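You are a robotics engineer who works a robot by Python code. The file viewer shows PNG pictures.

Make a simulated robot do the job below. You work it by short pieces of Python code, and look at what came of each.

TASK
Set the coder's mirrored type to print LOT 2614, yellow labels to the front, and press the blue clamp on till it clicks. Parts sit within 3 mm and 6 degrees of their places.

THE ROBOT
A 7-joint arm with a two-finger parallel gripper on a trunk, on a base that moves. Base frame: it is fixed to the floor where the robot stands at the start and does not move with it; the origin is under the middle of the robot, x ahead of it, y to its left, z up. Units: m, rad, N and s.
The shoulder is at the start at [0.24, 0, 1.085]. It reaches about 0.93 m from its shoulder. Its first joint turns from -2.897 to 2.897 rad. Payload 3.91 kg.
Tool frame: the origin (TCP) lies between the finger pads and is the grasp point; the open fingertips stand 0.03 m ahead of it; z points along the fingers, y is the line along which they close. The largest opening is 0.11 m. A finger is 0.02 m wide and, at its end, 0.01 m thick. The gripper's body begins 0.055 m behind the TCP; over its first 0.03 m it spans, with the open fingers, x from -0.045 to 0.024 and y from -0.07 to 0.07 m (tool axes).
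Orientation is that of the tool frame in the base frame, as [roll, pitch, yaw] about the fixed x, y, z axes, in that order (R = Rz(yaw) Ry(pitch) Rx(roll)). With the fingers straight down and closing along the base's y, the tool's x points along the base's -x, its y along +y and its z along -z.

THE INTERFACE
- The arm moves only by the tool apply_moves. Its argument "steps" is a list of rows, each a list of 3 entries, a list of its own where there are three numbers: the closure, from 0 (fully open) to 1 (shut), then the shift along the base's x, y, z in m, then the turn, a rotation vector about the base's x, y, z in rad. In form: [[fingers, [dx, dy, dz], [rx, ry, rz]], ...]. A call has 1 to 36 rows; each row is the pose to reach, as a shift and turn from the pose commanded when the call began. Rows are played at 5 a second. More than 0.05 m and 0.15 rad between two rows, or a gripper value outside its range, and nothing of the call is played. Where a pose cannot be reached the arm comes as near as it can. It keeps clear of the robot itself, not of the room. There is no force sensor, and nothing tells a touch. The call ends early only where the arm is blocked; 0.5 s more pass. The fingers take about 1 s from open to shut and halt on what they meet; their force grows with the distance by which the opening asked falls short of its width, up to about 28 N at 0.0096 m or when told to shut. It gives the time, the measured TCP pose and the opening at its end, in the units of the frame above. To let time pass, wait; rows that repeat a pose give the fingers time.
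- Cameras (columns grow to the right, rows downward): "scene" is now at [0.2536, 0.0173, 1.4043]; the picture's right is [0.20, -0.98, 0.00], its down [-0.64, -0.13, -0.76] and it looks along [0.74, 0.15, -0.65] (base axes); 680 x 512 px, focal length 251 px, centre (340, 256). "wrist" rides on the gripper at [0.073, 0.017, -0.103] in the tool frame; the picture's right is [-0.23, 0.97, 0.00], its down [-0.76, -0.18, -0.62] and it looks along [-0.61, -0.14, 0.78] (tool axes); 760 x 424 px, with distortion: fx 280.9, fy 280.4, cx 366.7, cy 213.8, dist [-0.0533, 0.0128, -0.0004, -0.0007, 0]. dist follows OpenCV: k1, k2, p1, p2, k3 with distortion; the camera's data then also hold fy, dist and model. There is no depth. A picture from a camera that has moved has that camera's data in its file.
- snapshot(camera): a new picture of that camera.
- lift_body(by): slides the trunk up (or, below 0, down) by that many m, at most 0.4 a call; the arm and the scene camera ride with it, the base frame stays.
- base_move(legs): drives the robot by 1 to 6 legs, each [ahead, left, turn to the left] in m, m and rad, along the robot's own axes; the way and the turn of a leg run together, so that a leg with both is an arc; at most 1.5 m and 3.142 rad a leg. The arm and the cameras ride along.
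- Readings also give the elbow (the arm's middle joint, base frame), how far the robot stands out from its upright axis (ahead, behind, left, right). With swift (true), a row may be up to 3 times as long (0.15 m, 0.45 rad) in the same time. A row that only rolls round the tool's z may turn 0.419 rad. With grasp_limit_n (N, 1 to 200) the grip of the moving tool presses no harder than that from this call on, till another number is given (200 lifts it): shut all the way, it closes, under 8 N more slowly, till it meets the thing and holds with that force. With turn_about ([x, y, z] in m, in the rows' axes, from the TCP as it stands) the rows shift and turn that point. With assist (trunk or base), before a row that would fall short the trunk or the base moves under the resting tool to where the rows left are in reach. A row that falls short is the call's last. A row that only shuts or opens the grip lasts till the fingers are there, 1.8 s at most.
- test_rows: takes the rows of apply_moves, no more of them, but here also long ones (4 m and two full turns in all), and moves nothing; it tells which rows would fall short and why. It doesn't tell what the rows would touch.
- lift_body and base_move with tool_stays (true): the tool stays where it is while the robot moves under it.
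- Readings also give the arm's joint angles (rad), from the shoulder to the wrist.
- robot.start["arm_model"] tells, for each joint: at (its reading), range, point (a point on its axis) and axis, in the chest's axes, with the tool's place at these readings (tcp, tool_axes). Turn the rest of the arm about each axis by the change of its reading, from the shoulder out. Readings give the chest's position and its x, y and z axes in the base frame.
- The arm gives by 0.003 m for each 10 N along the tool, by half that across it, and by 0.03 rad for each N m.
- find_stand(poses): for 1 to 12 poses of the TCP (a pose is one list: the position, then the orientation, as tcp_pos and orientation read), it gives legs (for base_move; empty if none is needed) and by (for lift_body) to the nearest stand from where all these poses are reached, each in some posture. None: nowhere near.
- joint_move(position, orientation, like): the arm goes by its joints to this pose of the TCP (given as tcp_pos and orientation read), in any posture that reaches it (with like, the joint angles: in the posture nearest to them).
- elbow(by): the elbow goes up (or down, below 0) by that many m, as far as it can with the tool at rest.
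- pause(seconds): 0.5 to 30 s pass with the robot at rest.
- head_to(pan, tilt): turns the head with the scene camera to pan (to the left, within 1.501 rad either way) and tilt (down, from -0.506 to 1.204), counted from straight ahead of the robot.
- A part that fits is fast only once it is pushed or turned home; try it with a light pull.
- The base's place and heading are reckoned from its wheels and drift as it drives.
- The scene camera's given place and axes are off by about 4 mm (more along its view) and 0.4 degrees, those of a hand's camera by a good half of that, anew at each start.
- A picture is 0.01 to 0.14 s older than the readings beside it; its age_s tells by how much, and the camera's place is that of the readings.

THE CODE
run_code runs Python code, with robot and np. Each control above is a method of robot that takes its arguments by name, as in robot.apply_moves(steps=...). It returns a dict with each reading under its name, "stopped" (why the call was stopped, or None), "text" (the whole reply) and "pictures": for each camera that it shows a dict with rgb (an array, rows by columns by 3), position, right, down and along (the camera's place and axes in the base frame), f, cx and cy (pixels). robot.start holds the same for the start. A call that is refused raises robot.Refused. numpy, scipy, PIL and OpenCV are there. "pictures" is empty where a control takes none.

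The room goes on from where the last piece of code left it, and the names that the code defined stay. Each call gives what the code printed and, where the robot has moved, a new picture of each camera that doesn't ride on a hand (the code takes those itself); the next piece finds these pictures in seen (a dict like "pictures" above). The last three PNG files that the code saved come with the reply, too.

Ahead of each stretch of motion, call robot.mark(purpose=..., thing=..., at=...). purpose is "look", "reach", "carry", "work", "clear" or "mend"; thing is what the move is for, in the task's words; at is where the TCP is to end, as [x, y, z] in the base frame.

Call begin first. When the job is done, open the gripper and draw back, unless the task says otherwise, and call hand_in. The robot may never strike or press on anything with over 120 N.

Request:
begin()

```text
The code runs in /workdir/runs/start0.
clock: 0.0
tcp_pos: [0.5548, -0.0293, 1.106]
orientation: [3.141, 0.0, -3.14]
opening: 0.1098
joint angles: [-1.131, 1.908, 1.03, 2.201, 0.97, 1.77, 1.915]
elbow: [0.4092, 0.2882, 1.2217]
trunk travel left (down, up): [-0.6, 0.082]
robot x, y, heading: [0.0021, 0.0014, 0.001]
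stands out: [0.601, 0.34, 0.353, 0.34]
chest position: [0.1394, 0.0017, 1.0856]
chest axes: [[1.0, 0.0, 0.0], [0.0, 1.0, 0.0], [0.0, 0.0, 1.0]]
head pan, tilt: [0.204, 0.712]
at 0 s; pictures: scene
```

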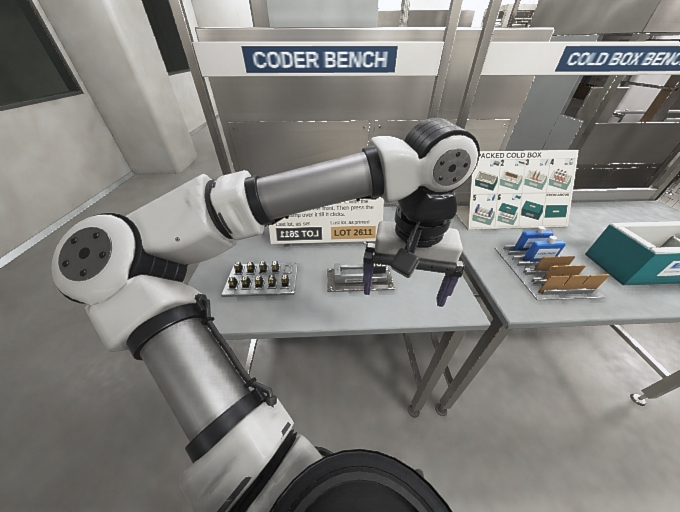

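```python
import numpy as np, cv2
from PIL import Image
print(robot.start.keys())
print(robot.start['arm_model'])
s=robot.snapshot(camera='scene'); w=robot.snapshot(camera='wrist')
print(s['text']); print(w['text'])
S=s['pictures']['scene']; W=w['pictures']['wrist']
print({k:v for k,v in S.items() if k!='rgb'}); print({k:v for k,v in W.items() if k!='rgb'})
def crop(P,box,sc,name):
    im=Image.fromarray(P['rgb'] if isinstance(P,dict) else P).crop(box)
    im=im.resize((int(im.width*sc),int(im.height*sc)),Image.BICUBIC); im.save(name)
crop(S,(200,180,480,340),5,'a.png')
crop(W,(0,0,760,424),2,'b.png')
```

```text
dict_keys(['stopped', 'text', 'clock', 'tcp_pos', 'orientation', 'opening', 'joint angles', 'elbow', 'trunk travel left (down, up)', 'robot x, y, heading', 'stands out', 'chest position', 'chest axes', 'head pan, tilt', 'pictures', 'arm_model'])
{'at': [-1.13062, 1.90799, 1.02957, 2.20138, 0.9704, 1.77011, 1.91463], 'range': [[-2.86234, 2.86234], [-1.15192, 2.16421], [-2.56563, 2.56563], [0.03491, 2.56563], [-2.86234, 2.86234], [-2.00713, 2.00713], [-3.00197, 3.00197]], 'point': [[0.1, 0.0, 0.1], [0.1, 0.0, 0.0], [0.1434, 0.0922, 0.0357], [0.2696, 0.289, 0.1363], [0.3337, 0.1962, 0.1786], [0.4146, -0.0297, 0.227], [0.4146, -0.0297, 0.157]], 'axis': [[0.0, 0.0, -1.0], [0.9047, -0.4262, 0.0], [0.4022, 0.8537, 0.3308], [0.5869, 0.0369, -0.8088], [0.3304, -0.9229, 0.1977], [0.9415, 0.3371, 0.0], [-0.0001, 0.0004, -1.0]], 'slides': [False, False, False, False, False, False, False], 'tcp': [0.4146, -0.0296, 0.022], 'tool_axes': [[-1.0, 0.0001, 0.0001], [0.0001, 1.0, 0.0004], [-0.0001, 0.0004, -1.0]]}
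taken
taken
{'position': array([0.2536, 0.0173, 1.4043]), 'right': array([ 0.2026, -0.9793,  0.    ]), 'down': array([-0.6394, -0.1323, -0.7574]), 'along': array([ 0.7417,  0.1535, -0.6529]), 'f': 250.8, 'cx': 340.0, 'cy': 256.0, 'age_s': 0.131}
{'position': array([ 0.4807, -0.012 ,  1.2096]), 'right': array([ 2.273e-01,  9.738e-01, -6.000e-04]), 'down': array([ 0.7628, -0.1776,  0.6219]), 'along': array([ 0.6054, -0.1418, -0.7832]), 'f': 280.9, 'cx': 366.7, 'cy': 213.8, 'fy': 280.4, 'dist': array([-0.0533,  0.0128, -0.0004, -0.0007,  0.    ]), 'model': 'radial', 'age_s': 0.126}
at 0 s; pictures: a.png, b.png
```

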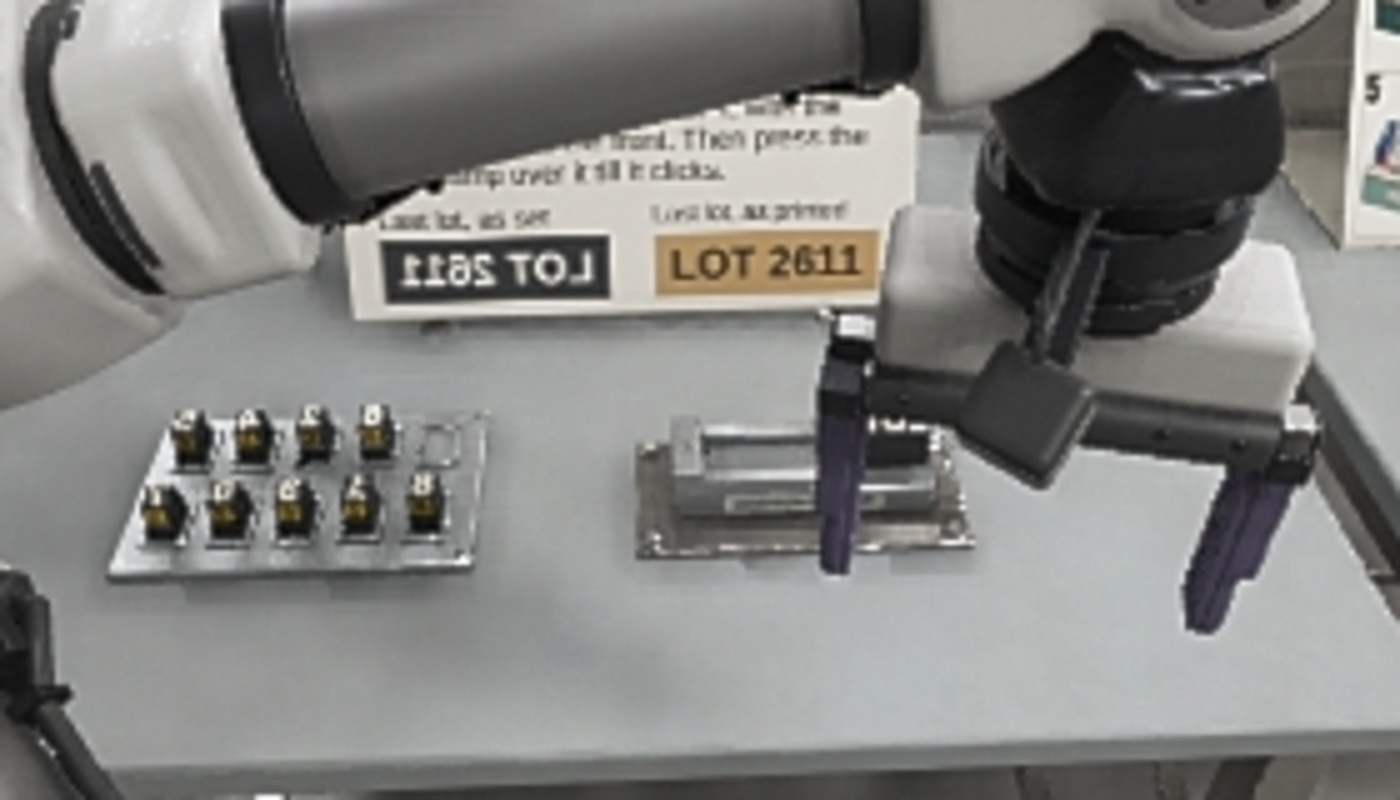

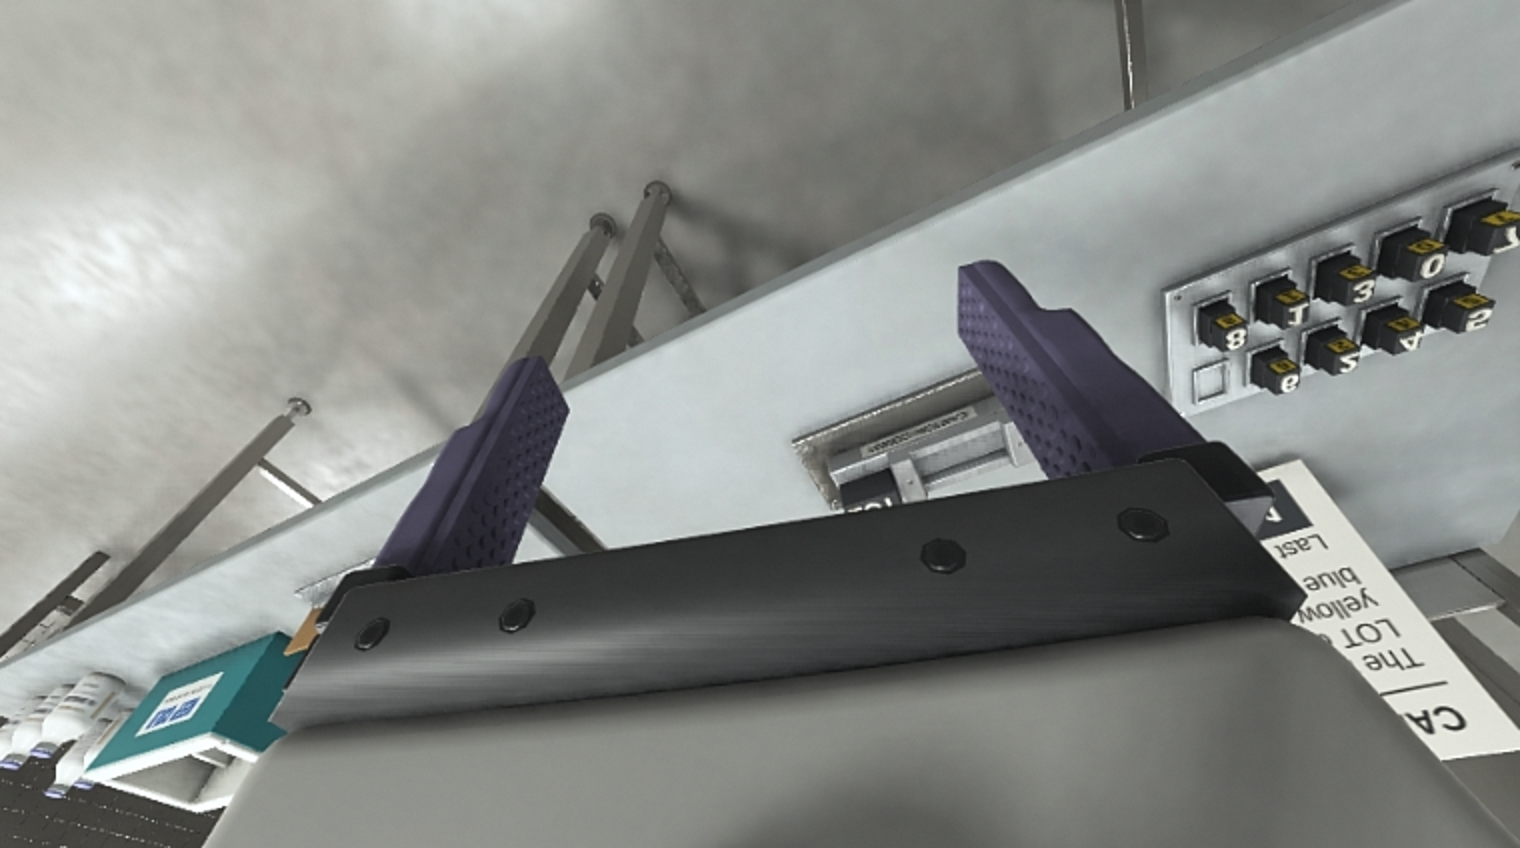

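```python
from scipy.spatial.transform import Rotation as Rot
def ray(P,u,v):
    if 'dist' in P:
        K=np.array([[P['f'],0,P['cx']],[0,P['fy'],P['cy']],[0,0,1]])
        x,y=cv2.undistortPointsIter(np.array([[[u,v]]],float),K,np.array(P['dist']),None,None,(3,50,1e-9))[0,0]
    else: x,y=(u-P['cx'])/P['f'],(v-P['cy'])/P['f']
    d=P['along']+x*P['right']+y*P['down']; return d/np.linalg.norm(d)
def proj(P,X):
    X=np.atleast_2d(X)-P['position']
    z=X@P['along']; x=X@P['right']/z; y=X@P['down']/z
    if 'dist' in P:
        k1,k2,p1,p2,k3=P['dist']; r2=x*x+y*y; k=1+k1*r2+k2*r2*r2
        x,y=x*k+2*p1*x*y+p2*(r2+2*x*x), y*k+p1*(r2+2*y*y)+2*p2*x*y
        return np.c_[P['f']*x+P['cx'],P['fy']*y+P['cy']]
    return np.c_[P['f']*x+P['cx'],P['f']*y+P['cy']]
def onz(P,u,v,z):
    d=ray(P,u,v); return P['position']+d*(z-P['position'][2])/d[2]
def tri(*obs):
    A=np.zeros((3,3));b=np.zeros(3)
    for P,u,v in obs:
        d=ray(P,u,v);M=np.eye(3)-np.outer(d,d);A+=M;b+=M@P['position']
    X=np.linalg.solve(A,b); return X,[np.round(proj(P,X)[0]-[u,v],1) for P,u,v in obs]
np.set_printoptions(precision=4,suppress=True,linewidth=160)
print(tri((S,200+472/5,180+570/5),(W,1163/2,290/2)))
print(tri((S,200+975/5,180+545/5),(W,793/2,441/2)))
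print(tri((S,200+422/5,180+483/5),(W,1236/2,339/2)))
print(tri((S,200+375/5,180+413/5),(W,1290/2,384/2)))
print(tri((S,200+186/5,180+415/5),(W,1478/2,319/2)))
crop(W,(560,60,760,230),7,'a.png')
crop(W,(380,160,560,280),7,'b.png')
crop(S,(300,190,520,330),6,'c.png')
S0,W0=S,W
```

```text
(array([0.711 , 0.2517, 0.8346]), [array([-0.3, -1.7]), array([-2.2, -2.9])])
(array([ 0.8105, -0.0393,  0.8126]), [array([-1.6, -1.4]), array([-3.3, -1.5])])
(array([0.7401, 0.2882, 0.8706]), [array([-0.1, -1.5]), array([-1.6, -2.8])])
(array([0.785 , 0.3352, 0.8782]), [array([ 0. , -1.3]), array([-1.1, -2.6])])
(array([0.763 , 0.4545, 0.8717]), [array([-0. , -0.7]), array([-0.9, -1.5])])
at 0 s; pictures: a.png, b.png, c.png
```

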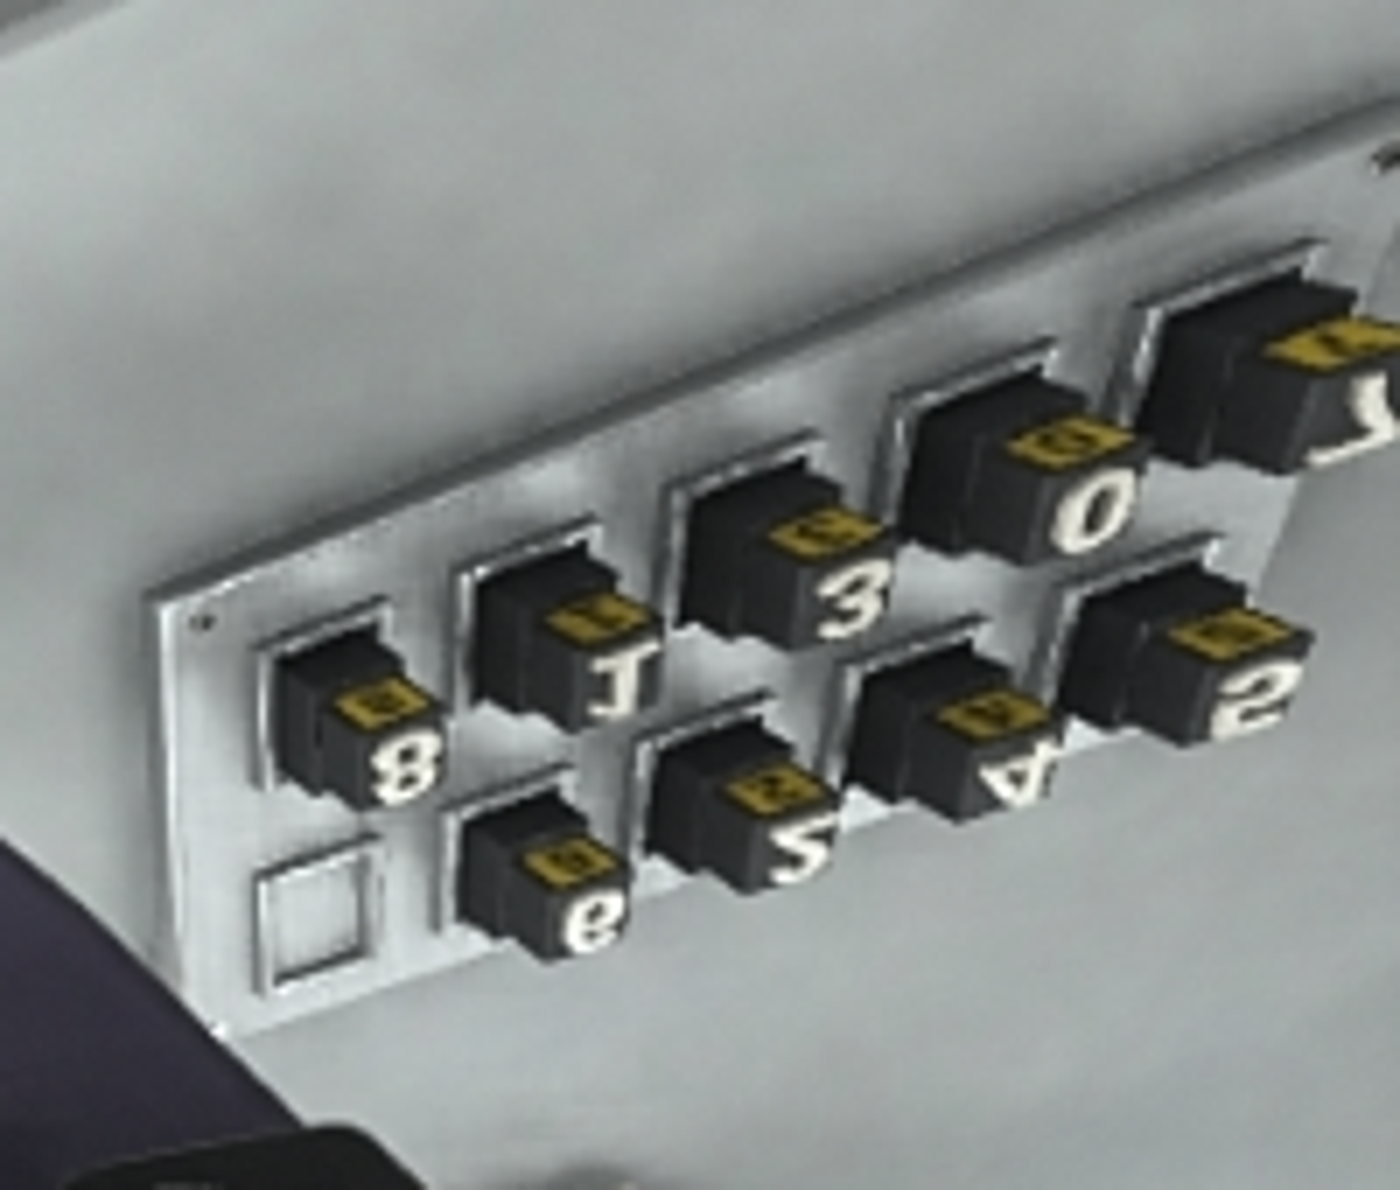

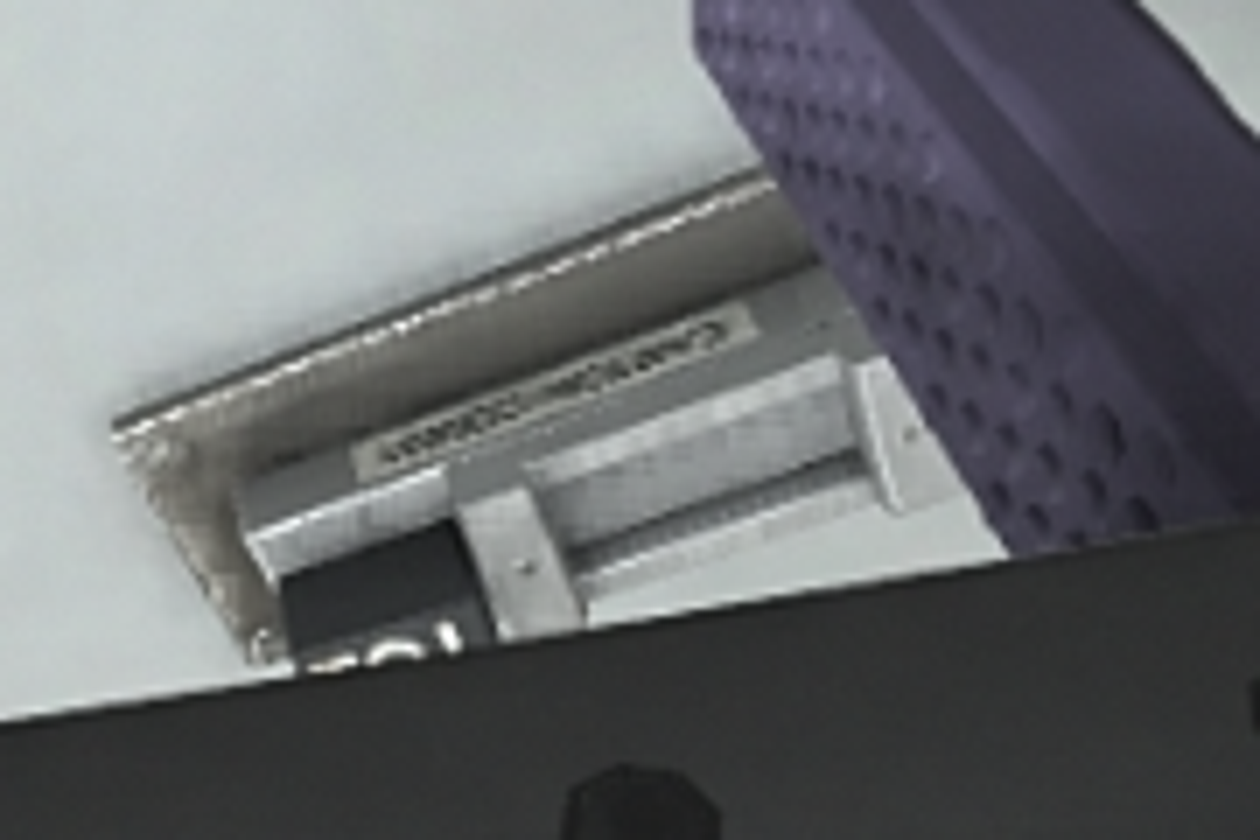

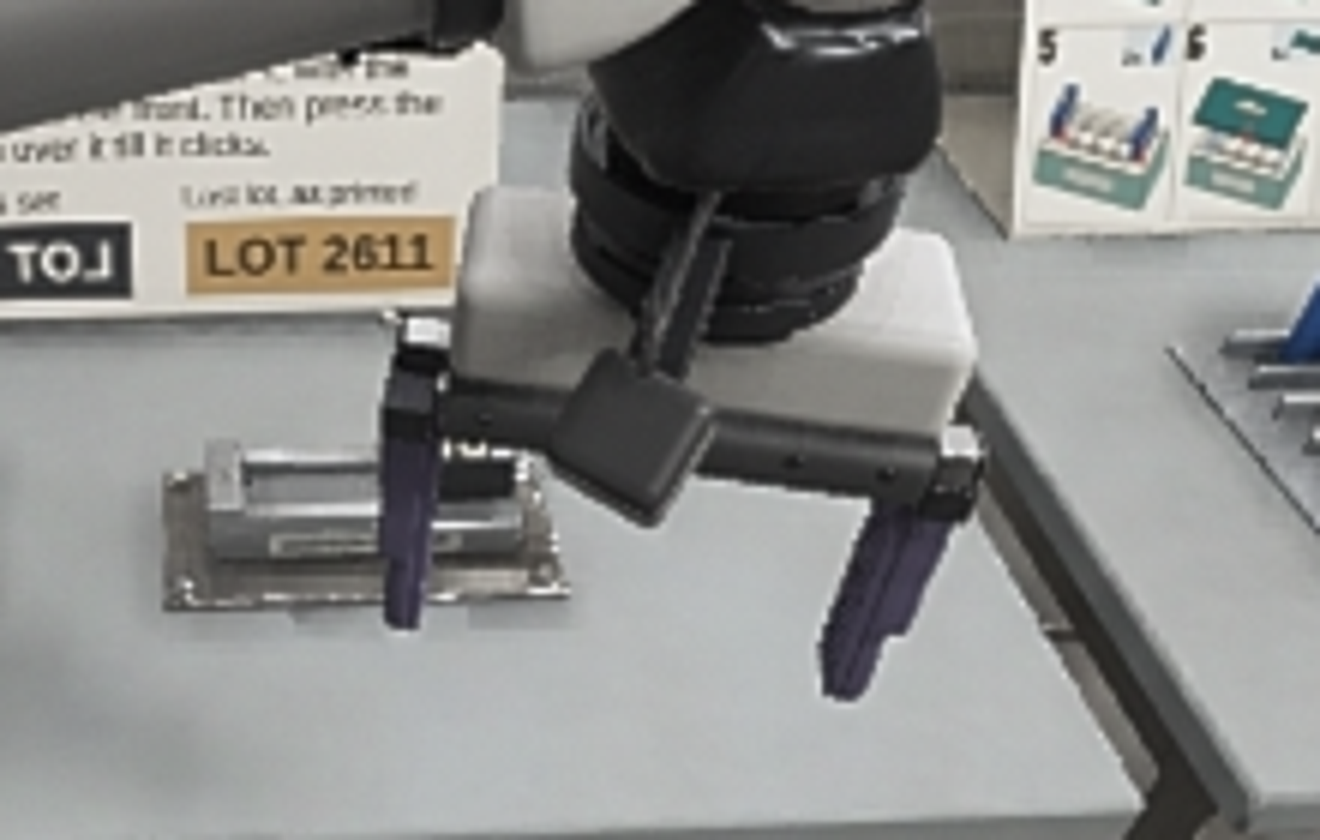

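```python
for z in (0.82,0.835):
  print('z',z)
  for n,(u,v) in dict(signL=(271,246),signR=(382,242),hFL=(327.5,291),hFR=(395,289),hBL=(327.5,268.5),rFL=(222,295),rFR=(294.5,294),rBR=(297.5,263),edgeL=(225,333.5),edgeR=(478,325.5)).items():
    print(n,onz(S,u,v,z))
  print('w edge',onz(W,1385/2,2/2,z),onz(W,800/2,277/2,z), 'hFR',onz(W,380+112/7,160+435/7,z),'rFR',onz(W,560+150/7,60+603/7,z))
```

```text
z 0.82
signL [0.9212 0.4191 0.82  ]
signR [1.0299 0.0143 0.82  ]
hFL [0.7484 0.1589 0.82  ]
hFR [ 0.7986 -0.0438  0.82  ]
hBL [0.8456 0.1829 0.82  ]
rFL [0.6683 0.4674 0.82  ]
rFR [0.7164 0.2541 0.82  ]
rBR [0.8513 0.291  0.82  ]
edgeL [0.5509 0.3873 0.82  ]
edgeR [ 0.7114 -0.2685  0.82  ]
w edge [0.5634 0.3521 0.82  ] [ 0.6555 -0.0029  0.82  ] hFR [ 0.8128 -0.0351  0.82  ] rFR [0.7278 0.2668 0.82  ]
z 0.835
signL [0.904  0.4088 0.835 ]
signR [1.01   0.0144 0.835 ]
hFL [0.7357 0.1553 0.835 ]
hFR [ 0.7847 -0.0422  0.835 ]
hBL [0.8304 0.1786 0.835 ]
rFL [0.6576 0.4559 0.835 ]
rFR [0.7045 0.248  0.835 ]
rBR [0.836 0.284 0.835]
edgeL [0.5432 0.3778 0.835 ]
edgeR [ 0.6996 -0.2612  0.835 ]
w edge [0.5602 0.3381 0.835 ] [ 0.6488 -0.0033  0.835 ] hFR [ 0.8    -0.0343  0.835 ] rFR [0.7182 0.256  0.835 ]
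at 0 s; pictures: none, as the robot has not moved
```

```python
def Rt(th):  # fingers down, closing along bench depth, camera to the right
    ex=np.array([np.cos(th),np.sin(th),0]);ey=np.array([-np.sin(th),np.cos(th),0])
    return Rot.from_matrix(np.c_[-ey,-ex,[0,0,-1]])
cmd={'p':np.array(robot.start['tcp_pos'],float),'R':Rot.from_euler('xyz',robot.start['orientation']),'g':0.0}
last=robot.start
def G(op): return float(np.clip(1-op/0.11,0,1))
def plan(wps):
    # wps: list of (pos, R or None, closure or None, max step)
    rows=[];p0,R0=cmd['p'],cmd['R'];p,R,g=p0,R0,cmd['g']
    for (q,Q,h,st) in wps:
        q=p if q is None else np.array(q,float);Q=R if Q is None else Q;h=g if h is None else h
        rv=(Q*R.inv()).as_rotvec()
        n=max(1,int(np.ceil(max(np.linalg.norm(q-p)/st,np.linalg.norm(rv)/0.14)-1e-6)))
        for i in range(1,n+1):
            t=i/n
            rows.append([float(g+(h-g)*t),(p+(q-p)*t-p0).tolist(),(Rot.from_rotvec(rv*t)*R*R0.inv()).as_rotvec().tolist()])
        p,R,g=q,Q,h
    return rows,(p,R,g)
def go(wps,**kw):
    global last
    rows,(p,R,g)=plan(wps)
    r=robot.apply_moves(steps=rows,**kw); last=r
    cmd.update(p=p,R=R,g=g)
    e=(Rot.from_euler('xyz',r['orientation'])*R.inv()).as_rotvec()
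    print(len(rows),'rows; stopped',r['stopped'],'tcp',r['tcp_pos'],'err mm',np.round((np.array(r['tcp_pos'])-p)*1e3,1),'rot err',np.round(e,4),'open',r['opening'],'t',r['clock'])
    if r['stopped']: print(r['text'])
    return r
pics={}
def snap(name,cam='wrist'):
    r=robot.snapshot(camera=cam);P=r['pictures'][cam]
    P['tcp']=np.array(last['tcp_pos']);P['R']=Rot.from_euler('xyz',last['orientation']);P['open']=last['opening'];pics[name]=P;return P
pics['S0']=S0;pics['W0']=W0;W0['tcp']=cmd['p'].copy();W0['R']=cmd['R']
TH=np.radians(14)
wps=[((0.78,0.03,0.99),Rt(TH),G(0.08),0.04)]
rows,_=plan(wps);print(robot.test_rows(steps=rows)['text'])
robot.mark(purpose='reach',thing='type 4 in the rack, passing over the holder',at=[0.78,0.03,0.99])
r=go(wps);print(r['text'])
W1=snap('W1');crop(W1,(0,0,760,424),2,'a.png')
```

```text
every row is in reach
13 rows; stopped None tcp [0.7806, 0.0319, 0.9914] err mm [0.6 1.9 1.4] rot err [ 0.0035 -0.0018  0.0034] open 0.0851 t 3.5
clock: 3.5
tcp_pos: [0.7806, 0.0319, 0.9914]
orientation: [-3.139, 0.003, -1.323]
opening: 0.0851
joint angles: [-0.878, 1.876, 1.581, 1.599, 1.269, 1.553, 0.609]
elbow: [0.4876, 0.2434, 1.1911]
joints allow a turn about the tool's z of: [2.443, -3.665]
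trunk travel left (down, up): [-0.6, 0.082]
robot x, y, heading: [0.0021, 0.0014, 0.001]
stands out: [0.841, 0.34, 0.34, 0.34]
chest position: [0.1394, 0.0017, 1.0851]
chest axes: [[1.0, 0.0, 0.0], [0.0, 1.0, 0.0], [0.0, 0.0, 1.0]]
head pan, tilt: [0.204, 0.712]
at 3 s; pictures: scene, a.png
```

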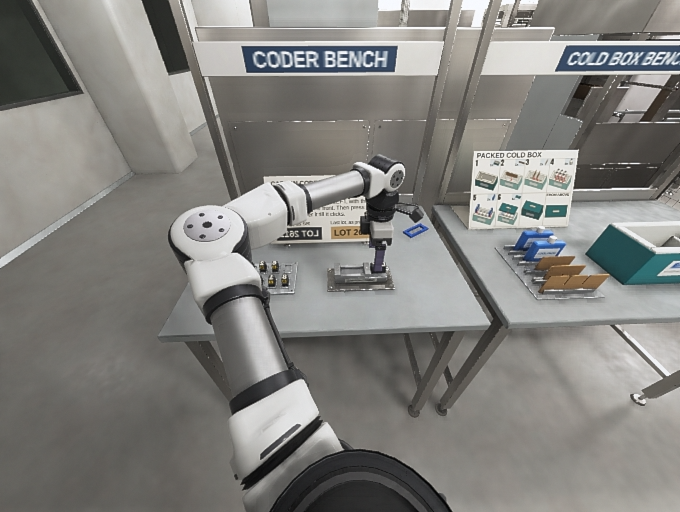

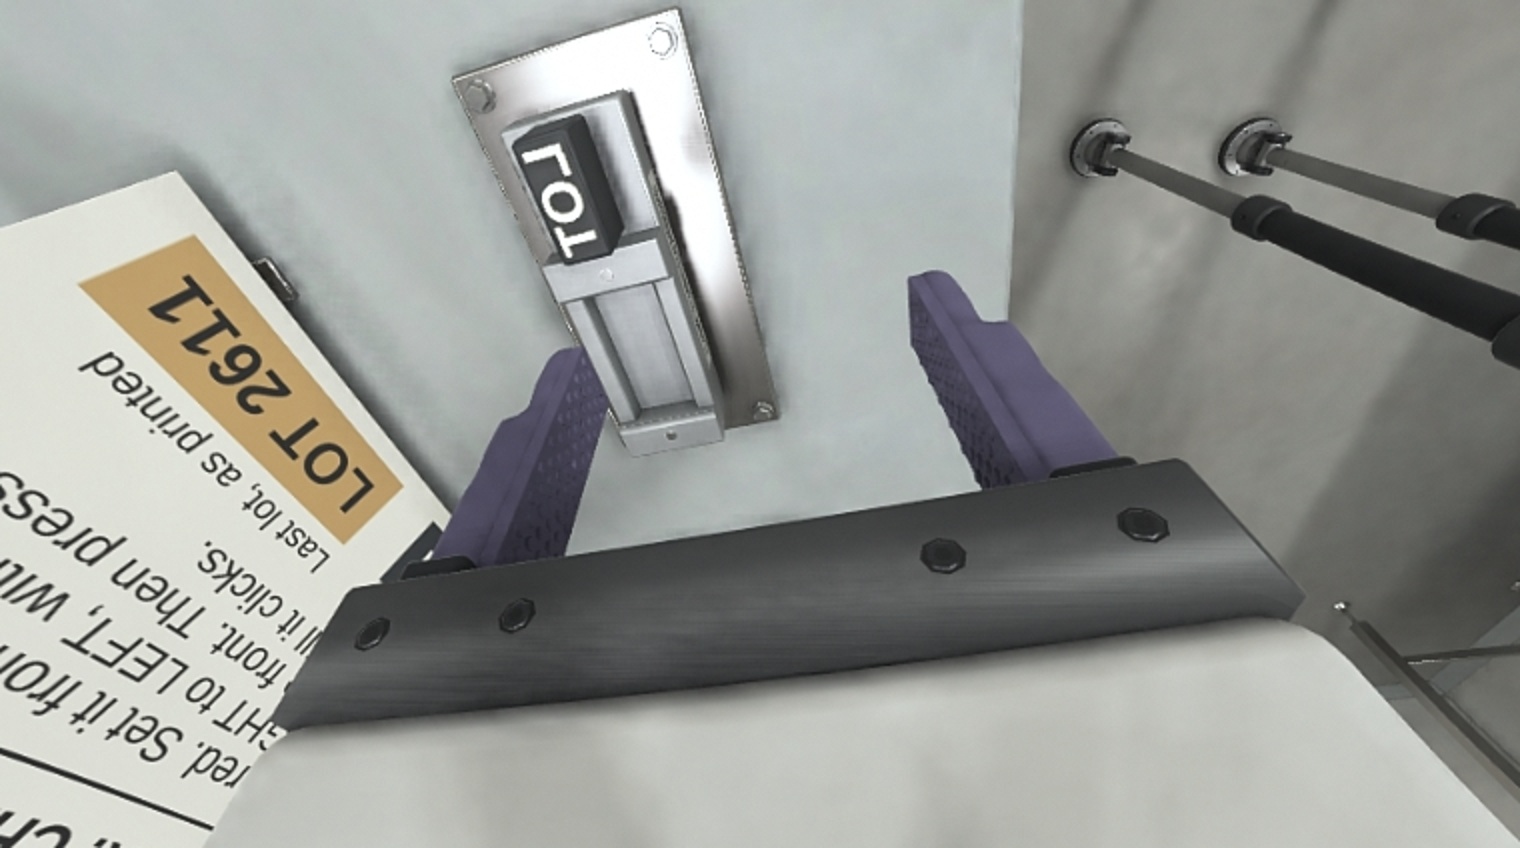

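```python
S1=snap('S1','scene')
crop(W1,(210,0,410,240),5,'a.png')
crop(S1,(310,200,450,305),9,'b.png')
crop(S1,(250,165,400,250),9,'c.png')
print(onz(S1,415,230,0.835))
```

```text
[ 1.1138 -0.1072  0.835 ]
at 3 s; pictures: a.png, b.png, c.png
```

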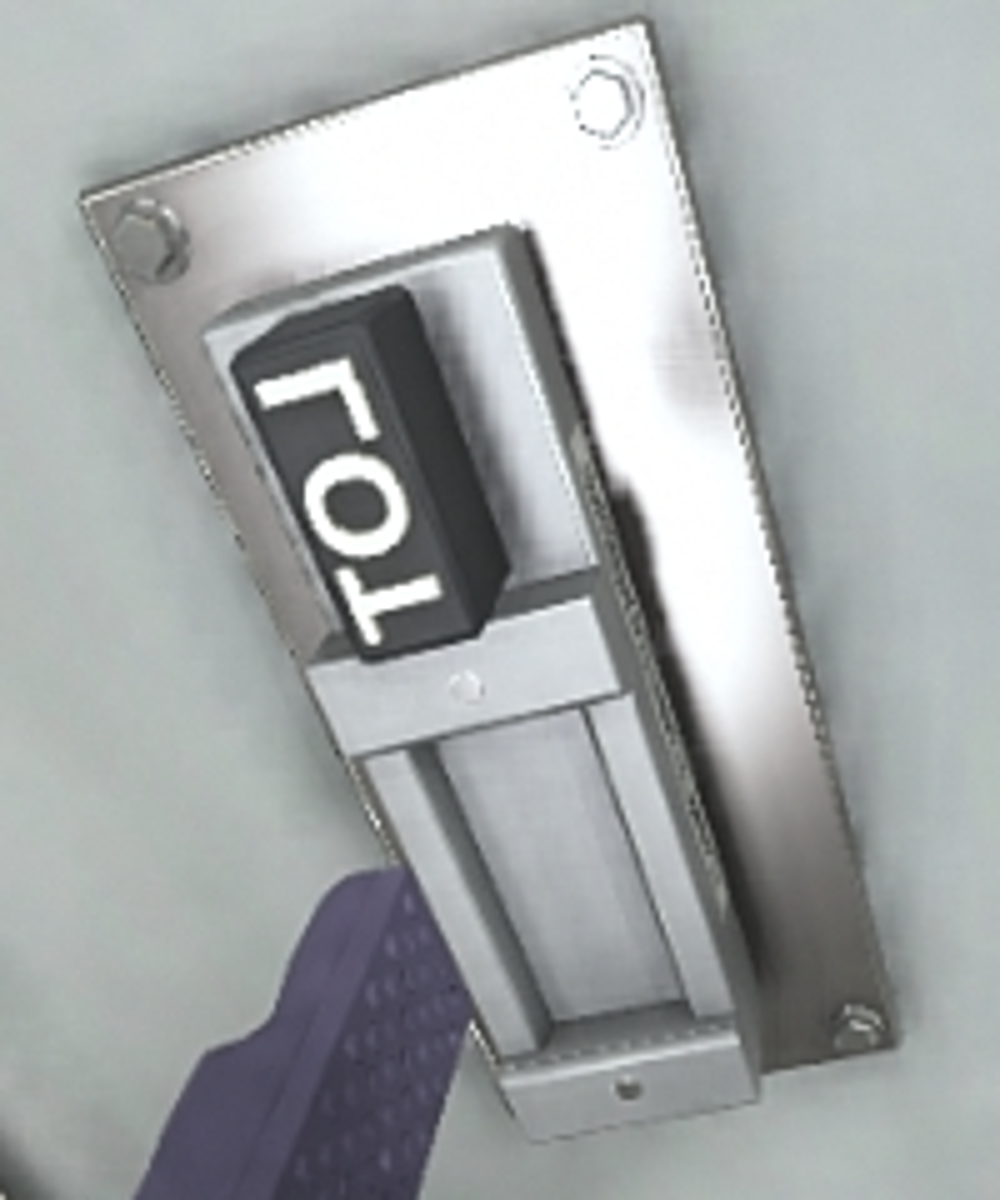

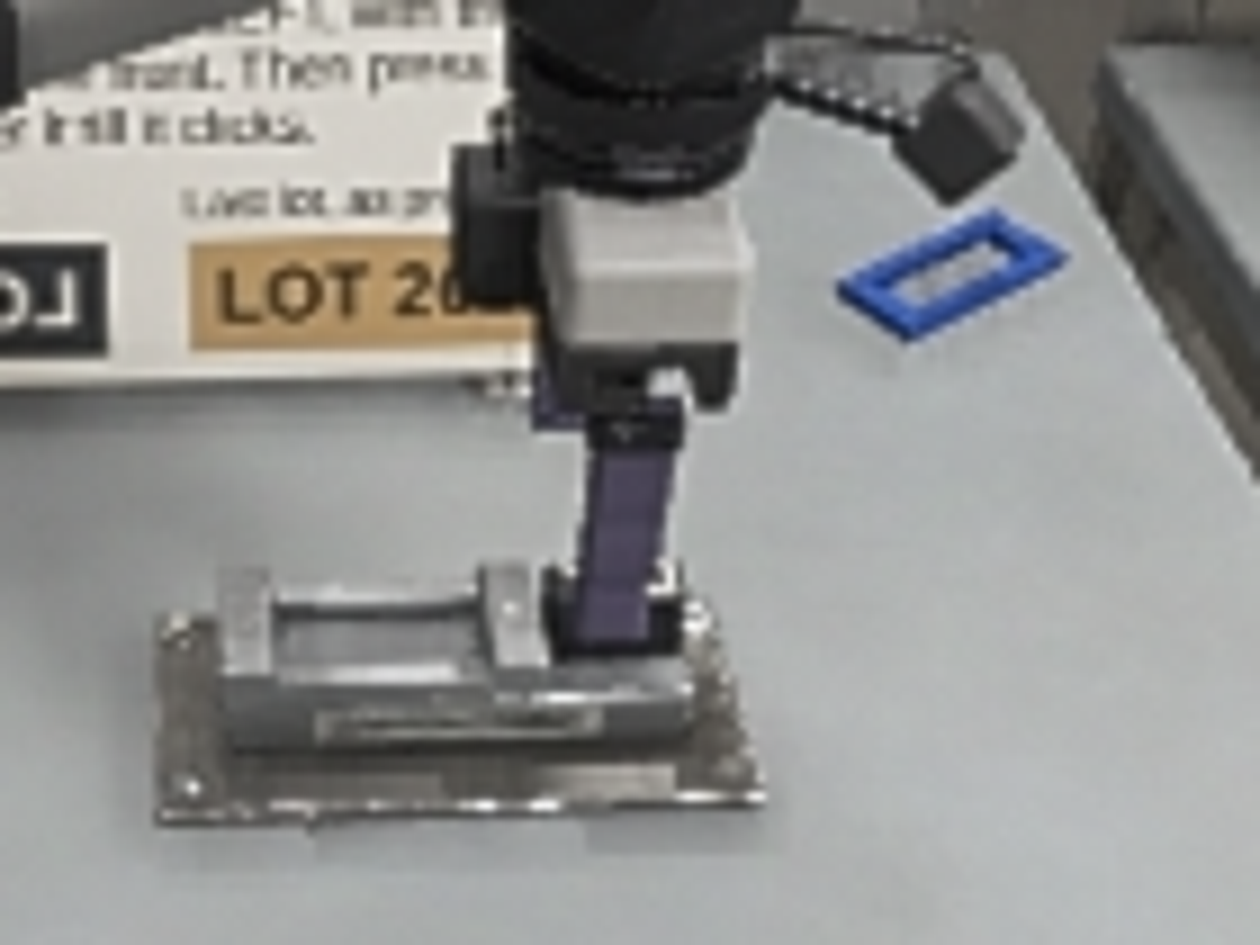

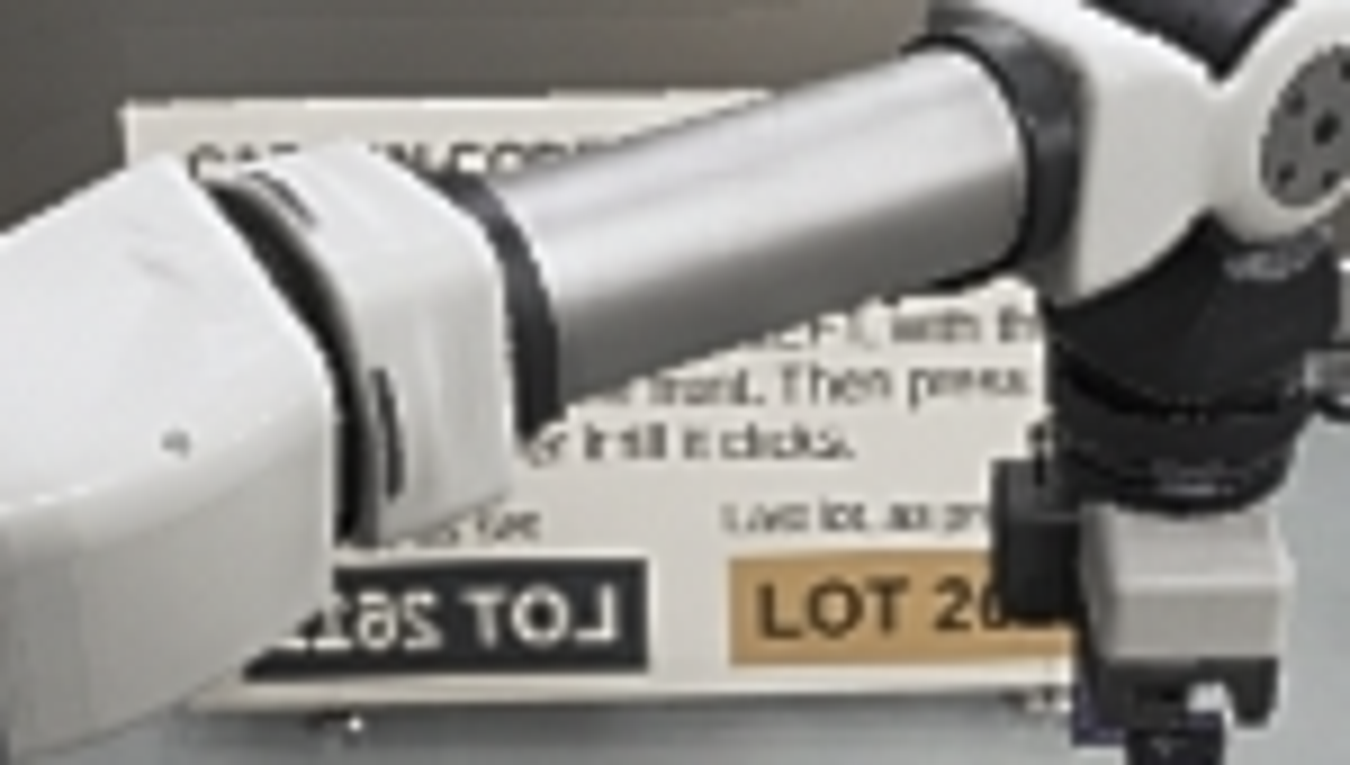

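```python
print(tri((W0,455.3,241),(W1,303.2,137.6)))
print(tri((W0,510,222.1),(W1,335.6,217.6)))
print(tri((W0,396,222),(W1,210+645/5,22/5)))
print('type2',tri((S0,200+312/5,180+412/5),(W0,560+800/7,60+848/7)))
robot.mark(purpose='reach',thing='type 2 in the rack, passing over the holder',at=[0.785,0.145,0.965])
r=go([((0.785,0.145,0.965),None,G(0.06),0.04)])
W2=snap('W2');crop(W2,(0,0,760,424),2,'a.png');crop(W2,(230,0,450,200),6,'b.png')
```

```text
(array([0.8339, 0.0569, 0.8689]), [array([-1.2, -0.4]), array([-0.5,  2.2])])
(array([0.8109, 0.1448, 0.8691]), [array([-1.3, -0.7]), array([-0.7,  1.9])])
(array([ 0.8024, -0.036 ,  0.8315]), [array([-0.9,  0. ]), array([-0.2,  2.5])])
type2 (array([0.778 , 0.375 , 0.8759]), [array([ 0. , -0.8]), array([-0.8, -1.6])])
3 rows; stopped None tcp [0.7852, 0.1446, 0.9654] err mm [ 0.2 -0.4  0.4] rot err [ 0.0001 -0.0006  0.0005] open 0.0599 t 4.6
at 5 s; pictures: scene, a.png, b.png
```

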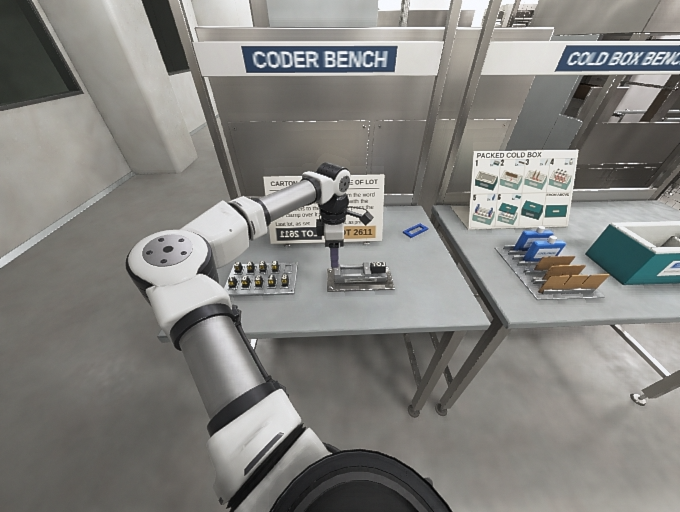

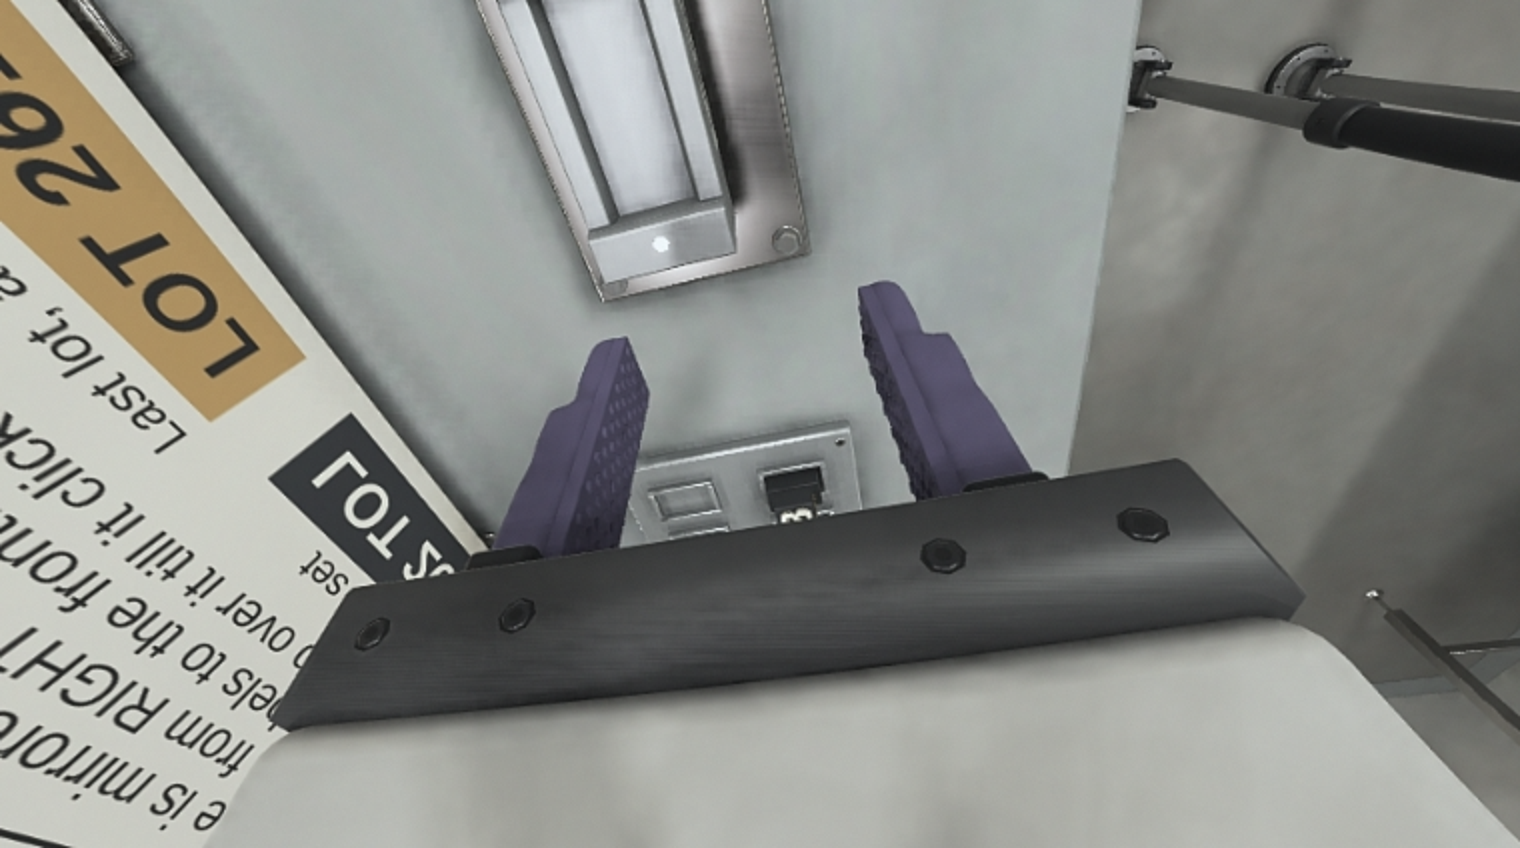

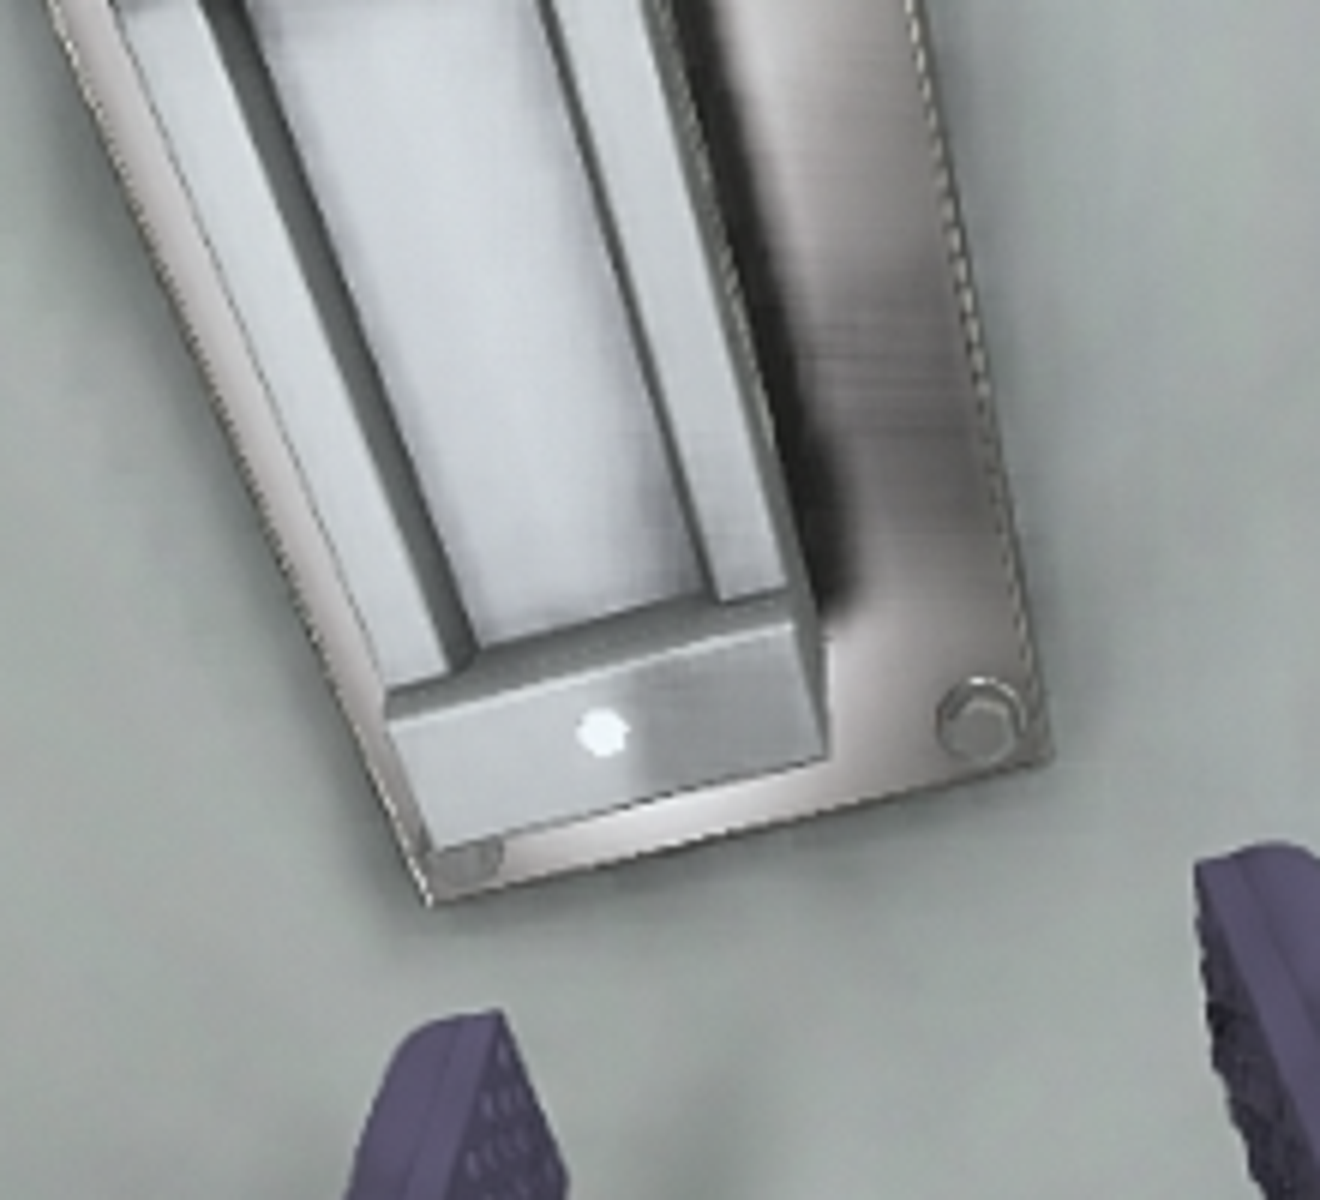

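```python
def t2b(P,x): return P['tcp']+P['R'].apply(x)
for P in (W0,W1,W2):
    o=P.get('open',0.1098)/2
    print(proj(P,t2b(P,[[0.01,-o,0.03],[-0.01,-o,0.03],[0.01,o,0.03],[-0.01,o,0.03]])).round(1).tolist())
print(tri((W1,335.6,217.6),(W2,230+602/6,732/6)))
print(tri((W0,510,222.1),(W1,335.6,217.6),(W2,230+602/6,732/6)))
robot.mark(purpose='reach',thing='type 2 in the rack',at=[0.787,0.315,0.955])
r=go([((0.787,0.315,0.955),None,G(0.042),0.045)])
W3=snap('W3');crop(W3,(0,0,760,424),2,'a.png');crop(W3,(280,40,500,290),5,'b.png')
```

```text
[[265.7, 175.2], [280.6, 203.6], [469.7, 131.6], [470.2, 166.3]]
[[283.9, 169.9], [297.7, 199.2], [443.6, 135.9], [445.9, 170.2]]
[[304.6, 164.2], [317.1, 194.3], [416.8, 140.1], [421.2, 173.7]]
(array([0.8104, 0.1448, 0.866 ]), [array([ 0.1, -0. ]), array([-0.1, -0. ])])
(array([0.8103, 0.144 , 0.8698]), [array([-1.6, -0.6]), array([-0.2,  1.7]), array([-0.5,  0.9])])
4 rows; stopped None tcp [0.7868, 0.3128, 0.9544] err mm [-0.2 -2.2 -0.6] rot err [-0.0055  0.0013 -0.0016] open 0.0421 t 5.9
at 6 s; pictures: scene, a.png, b.png
```

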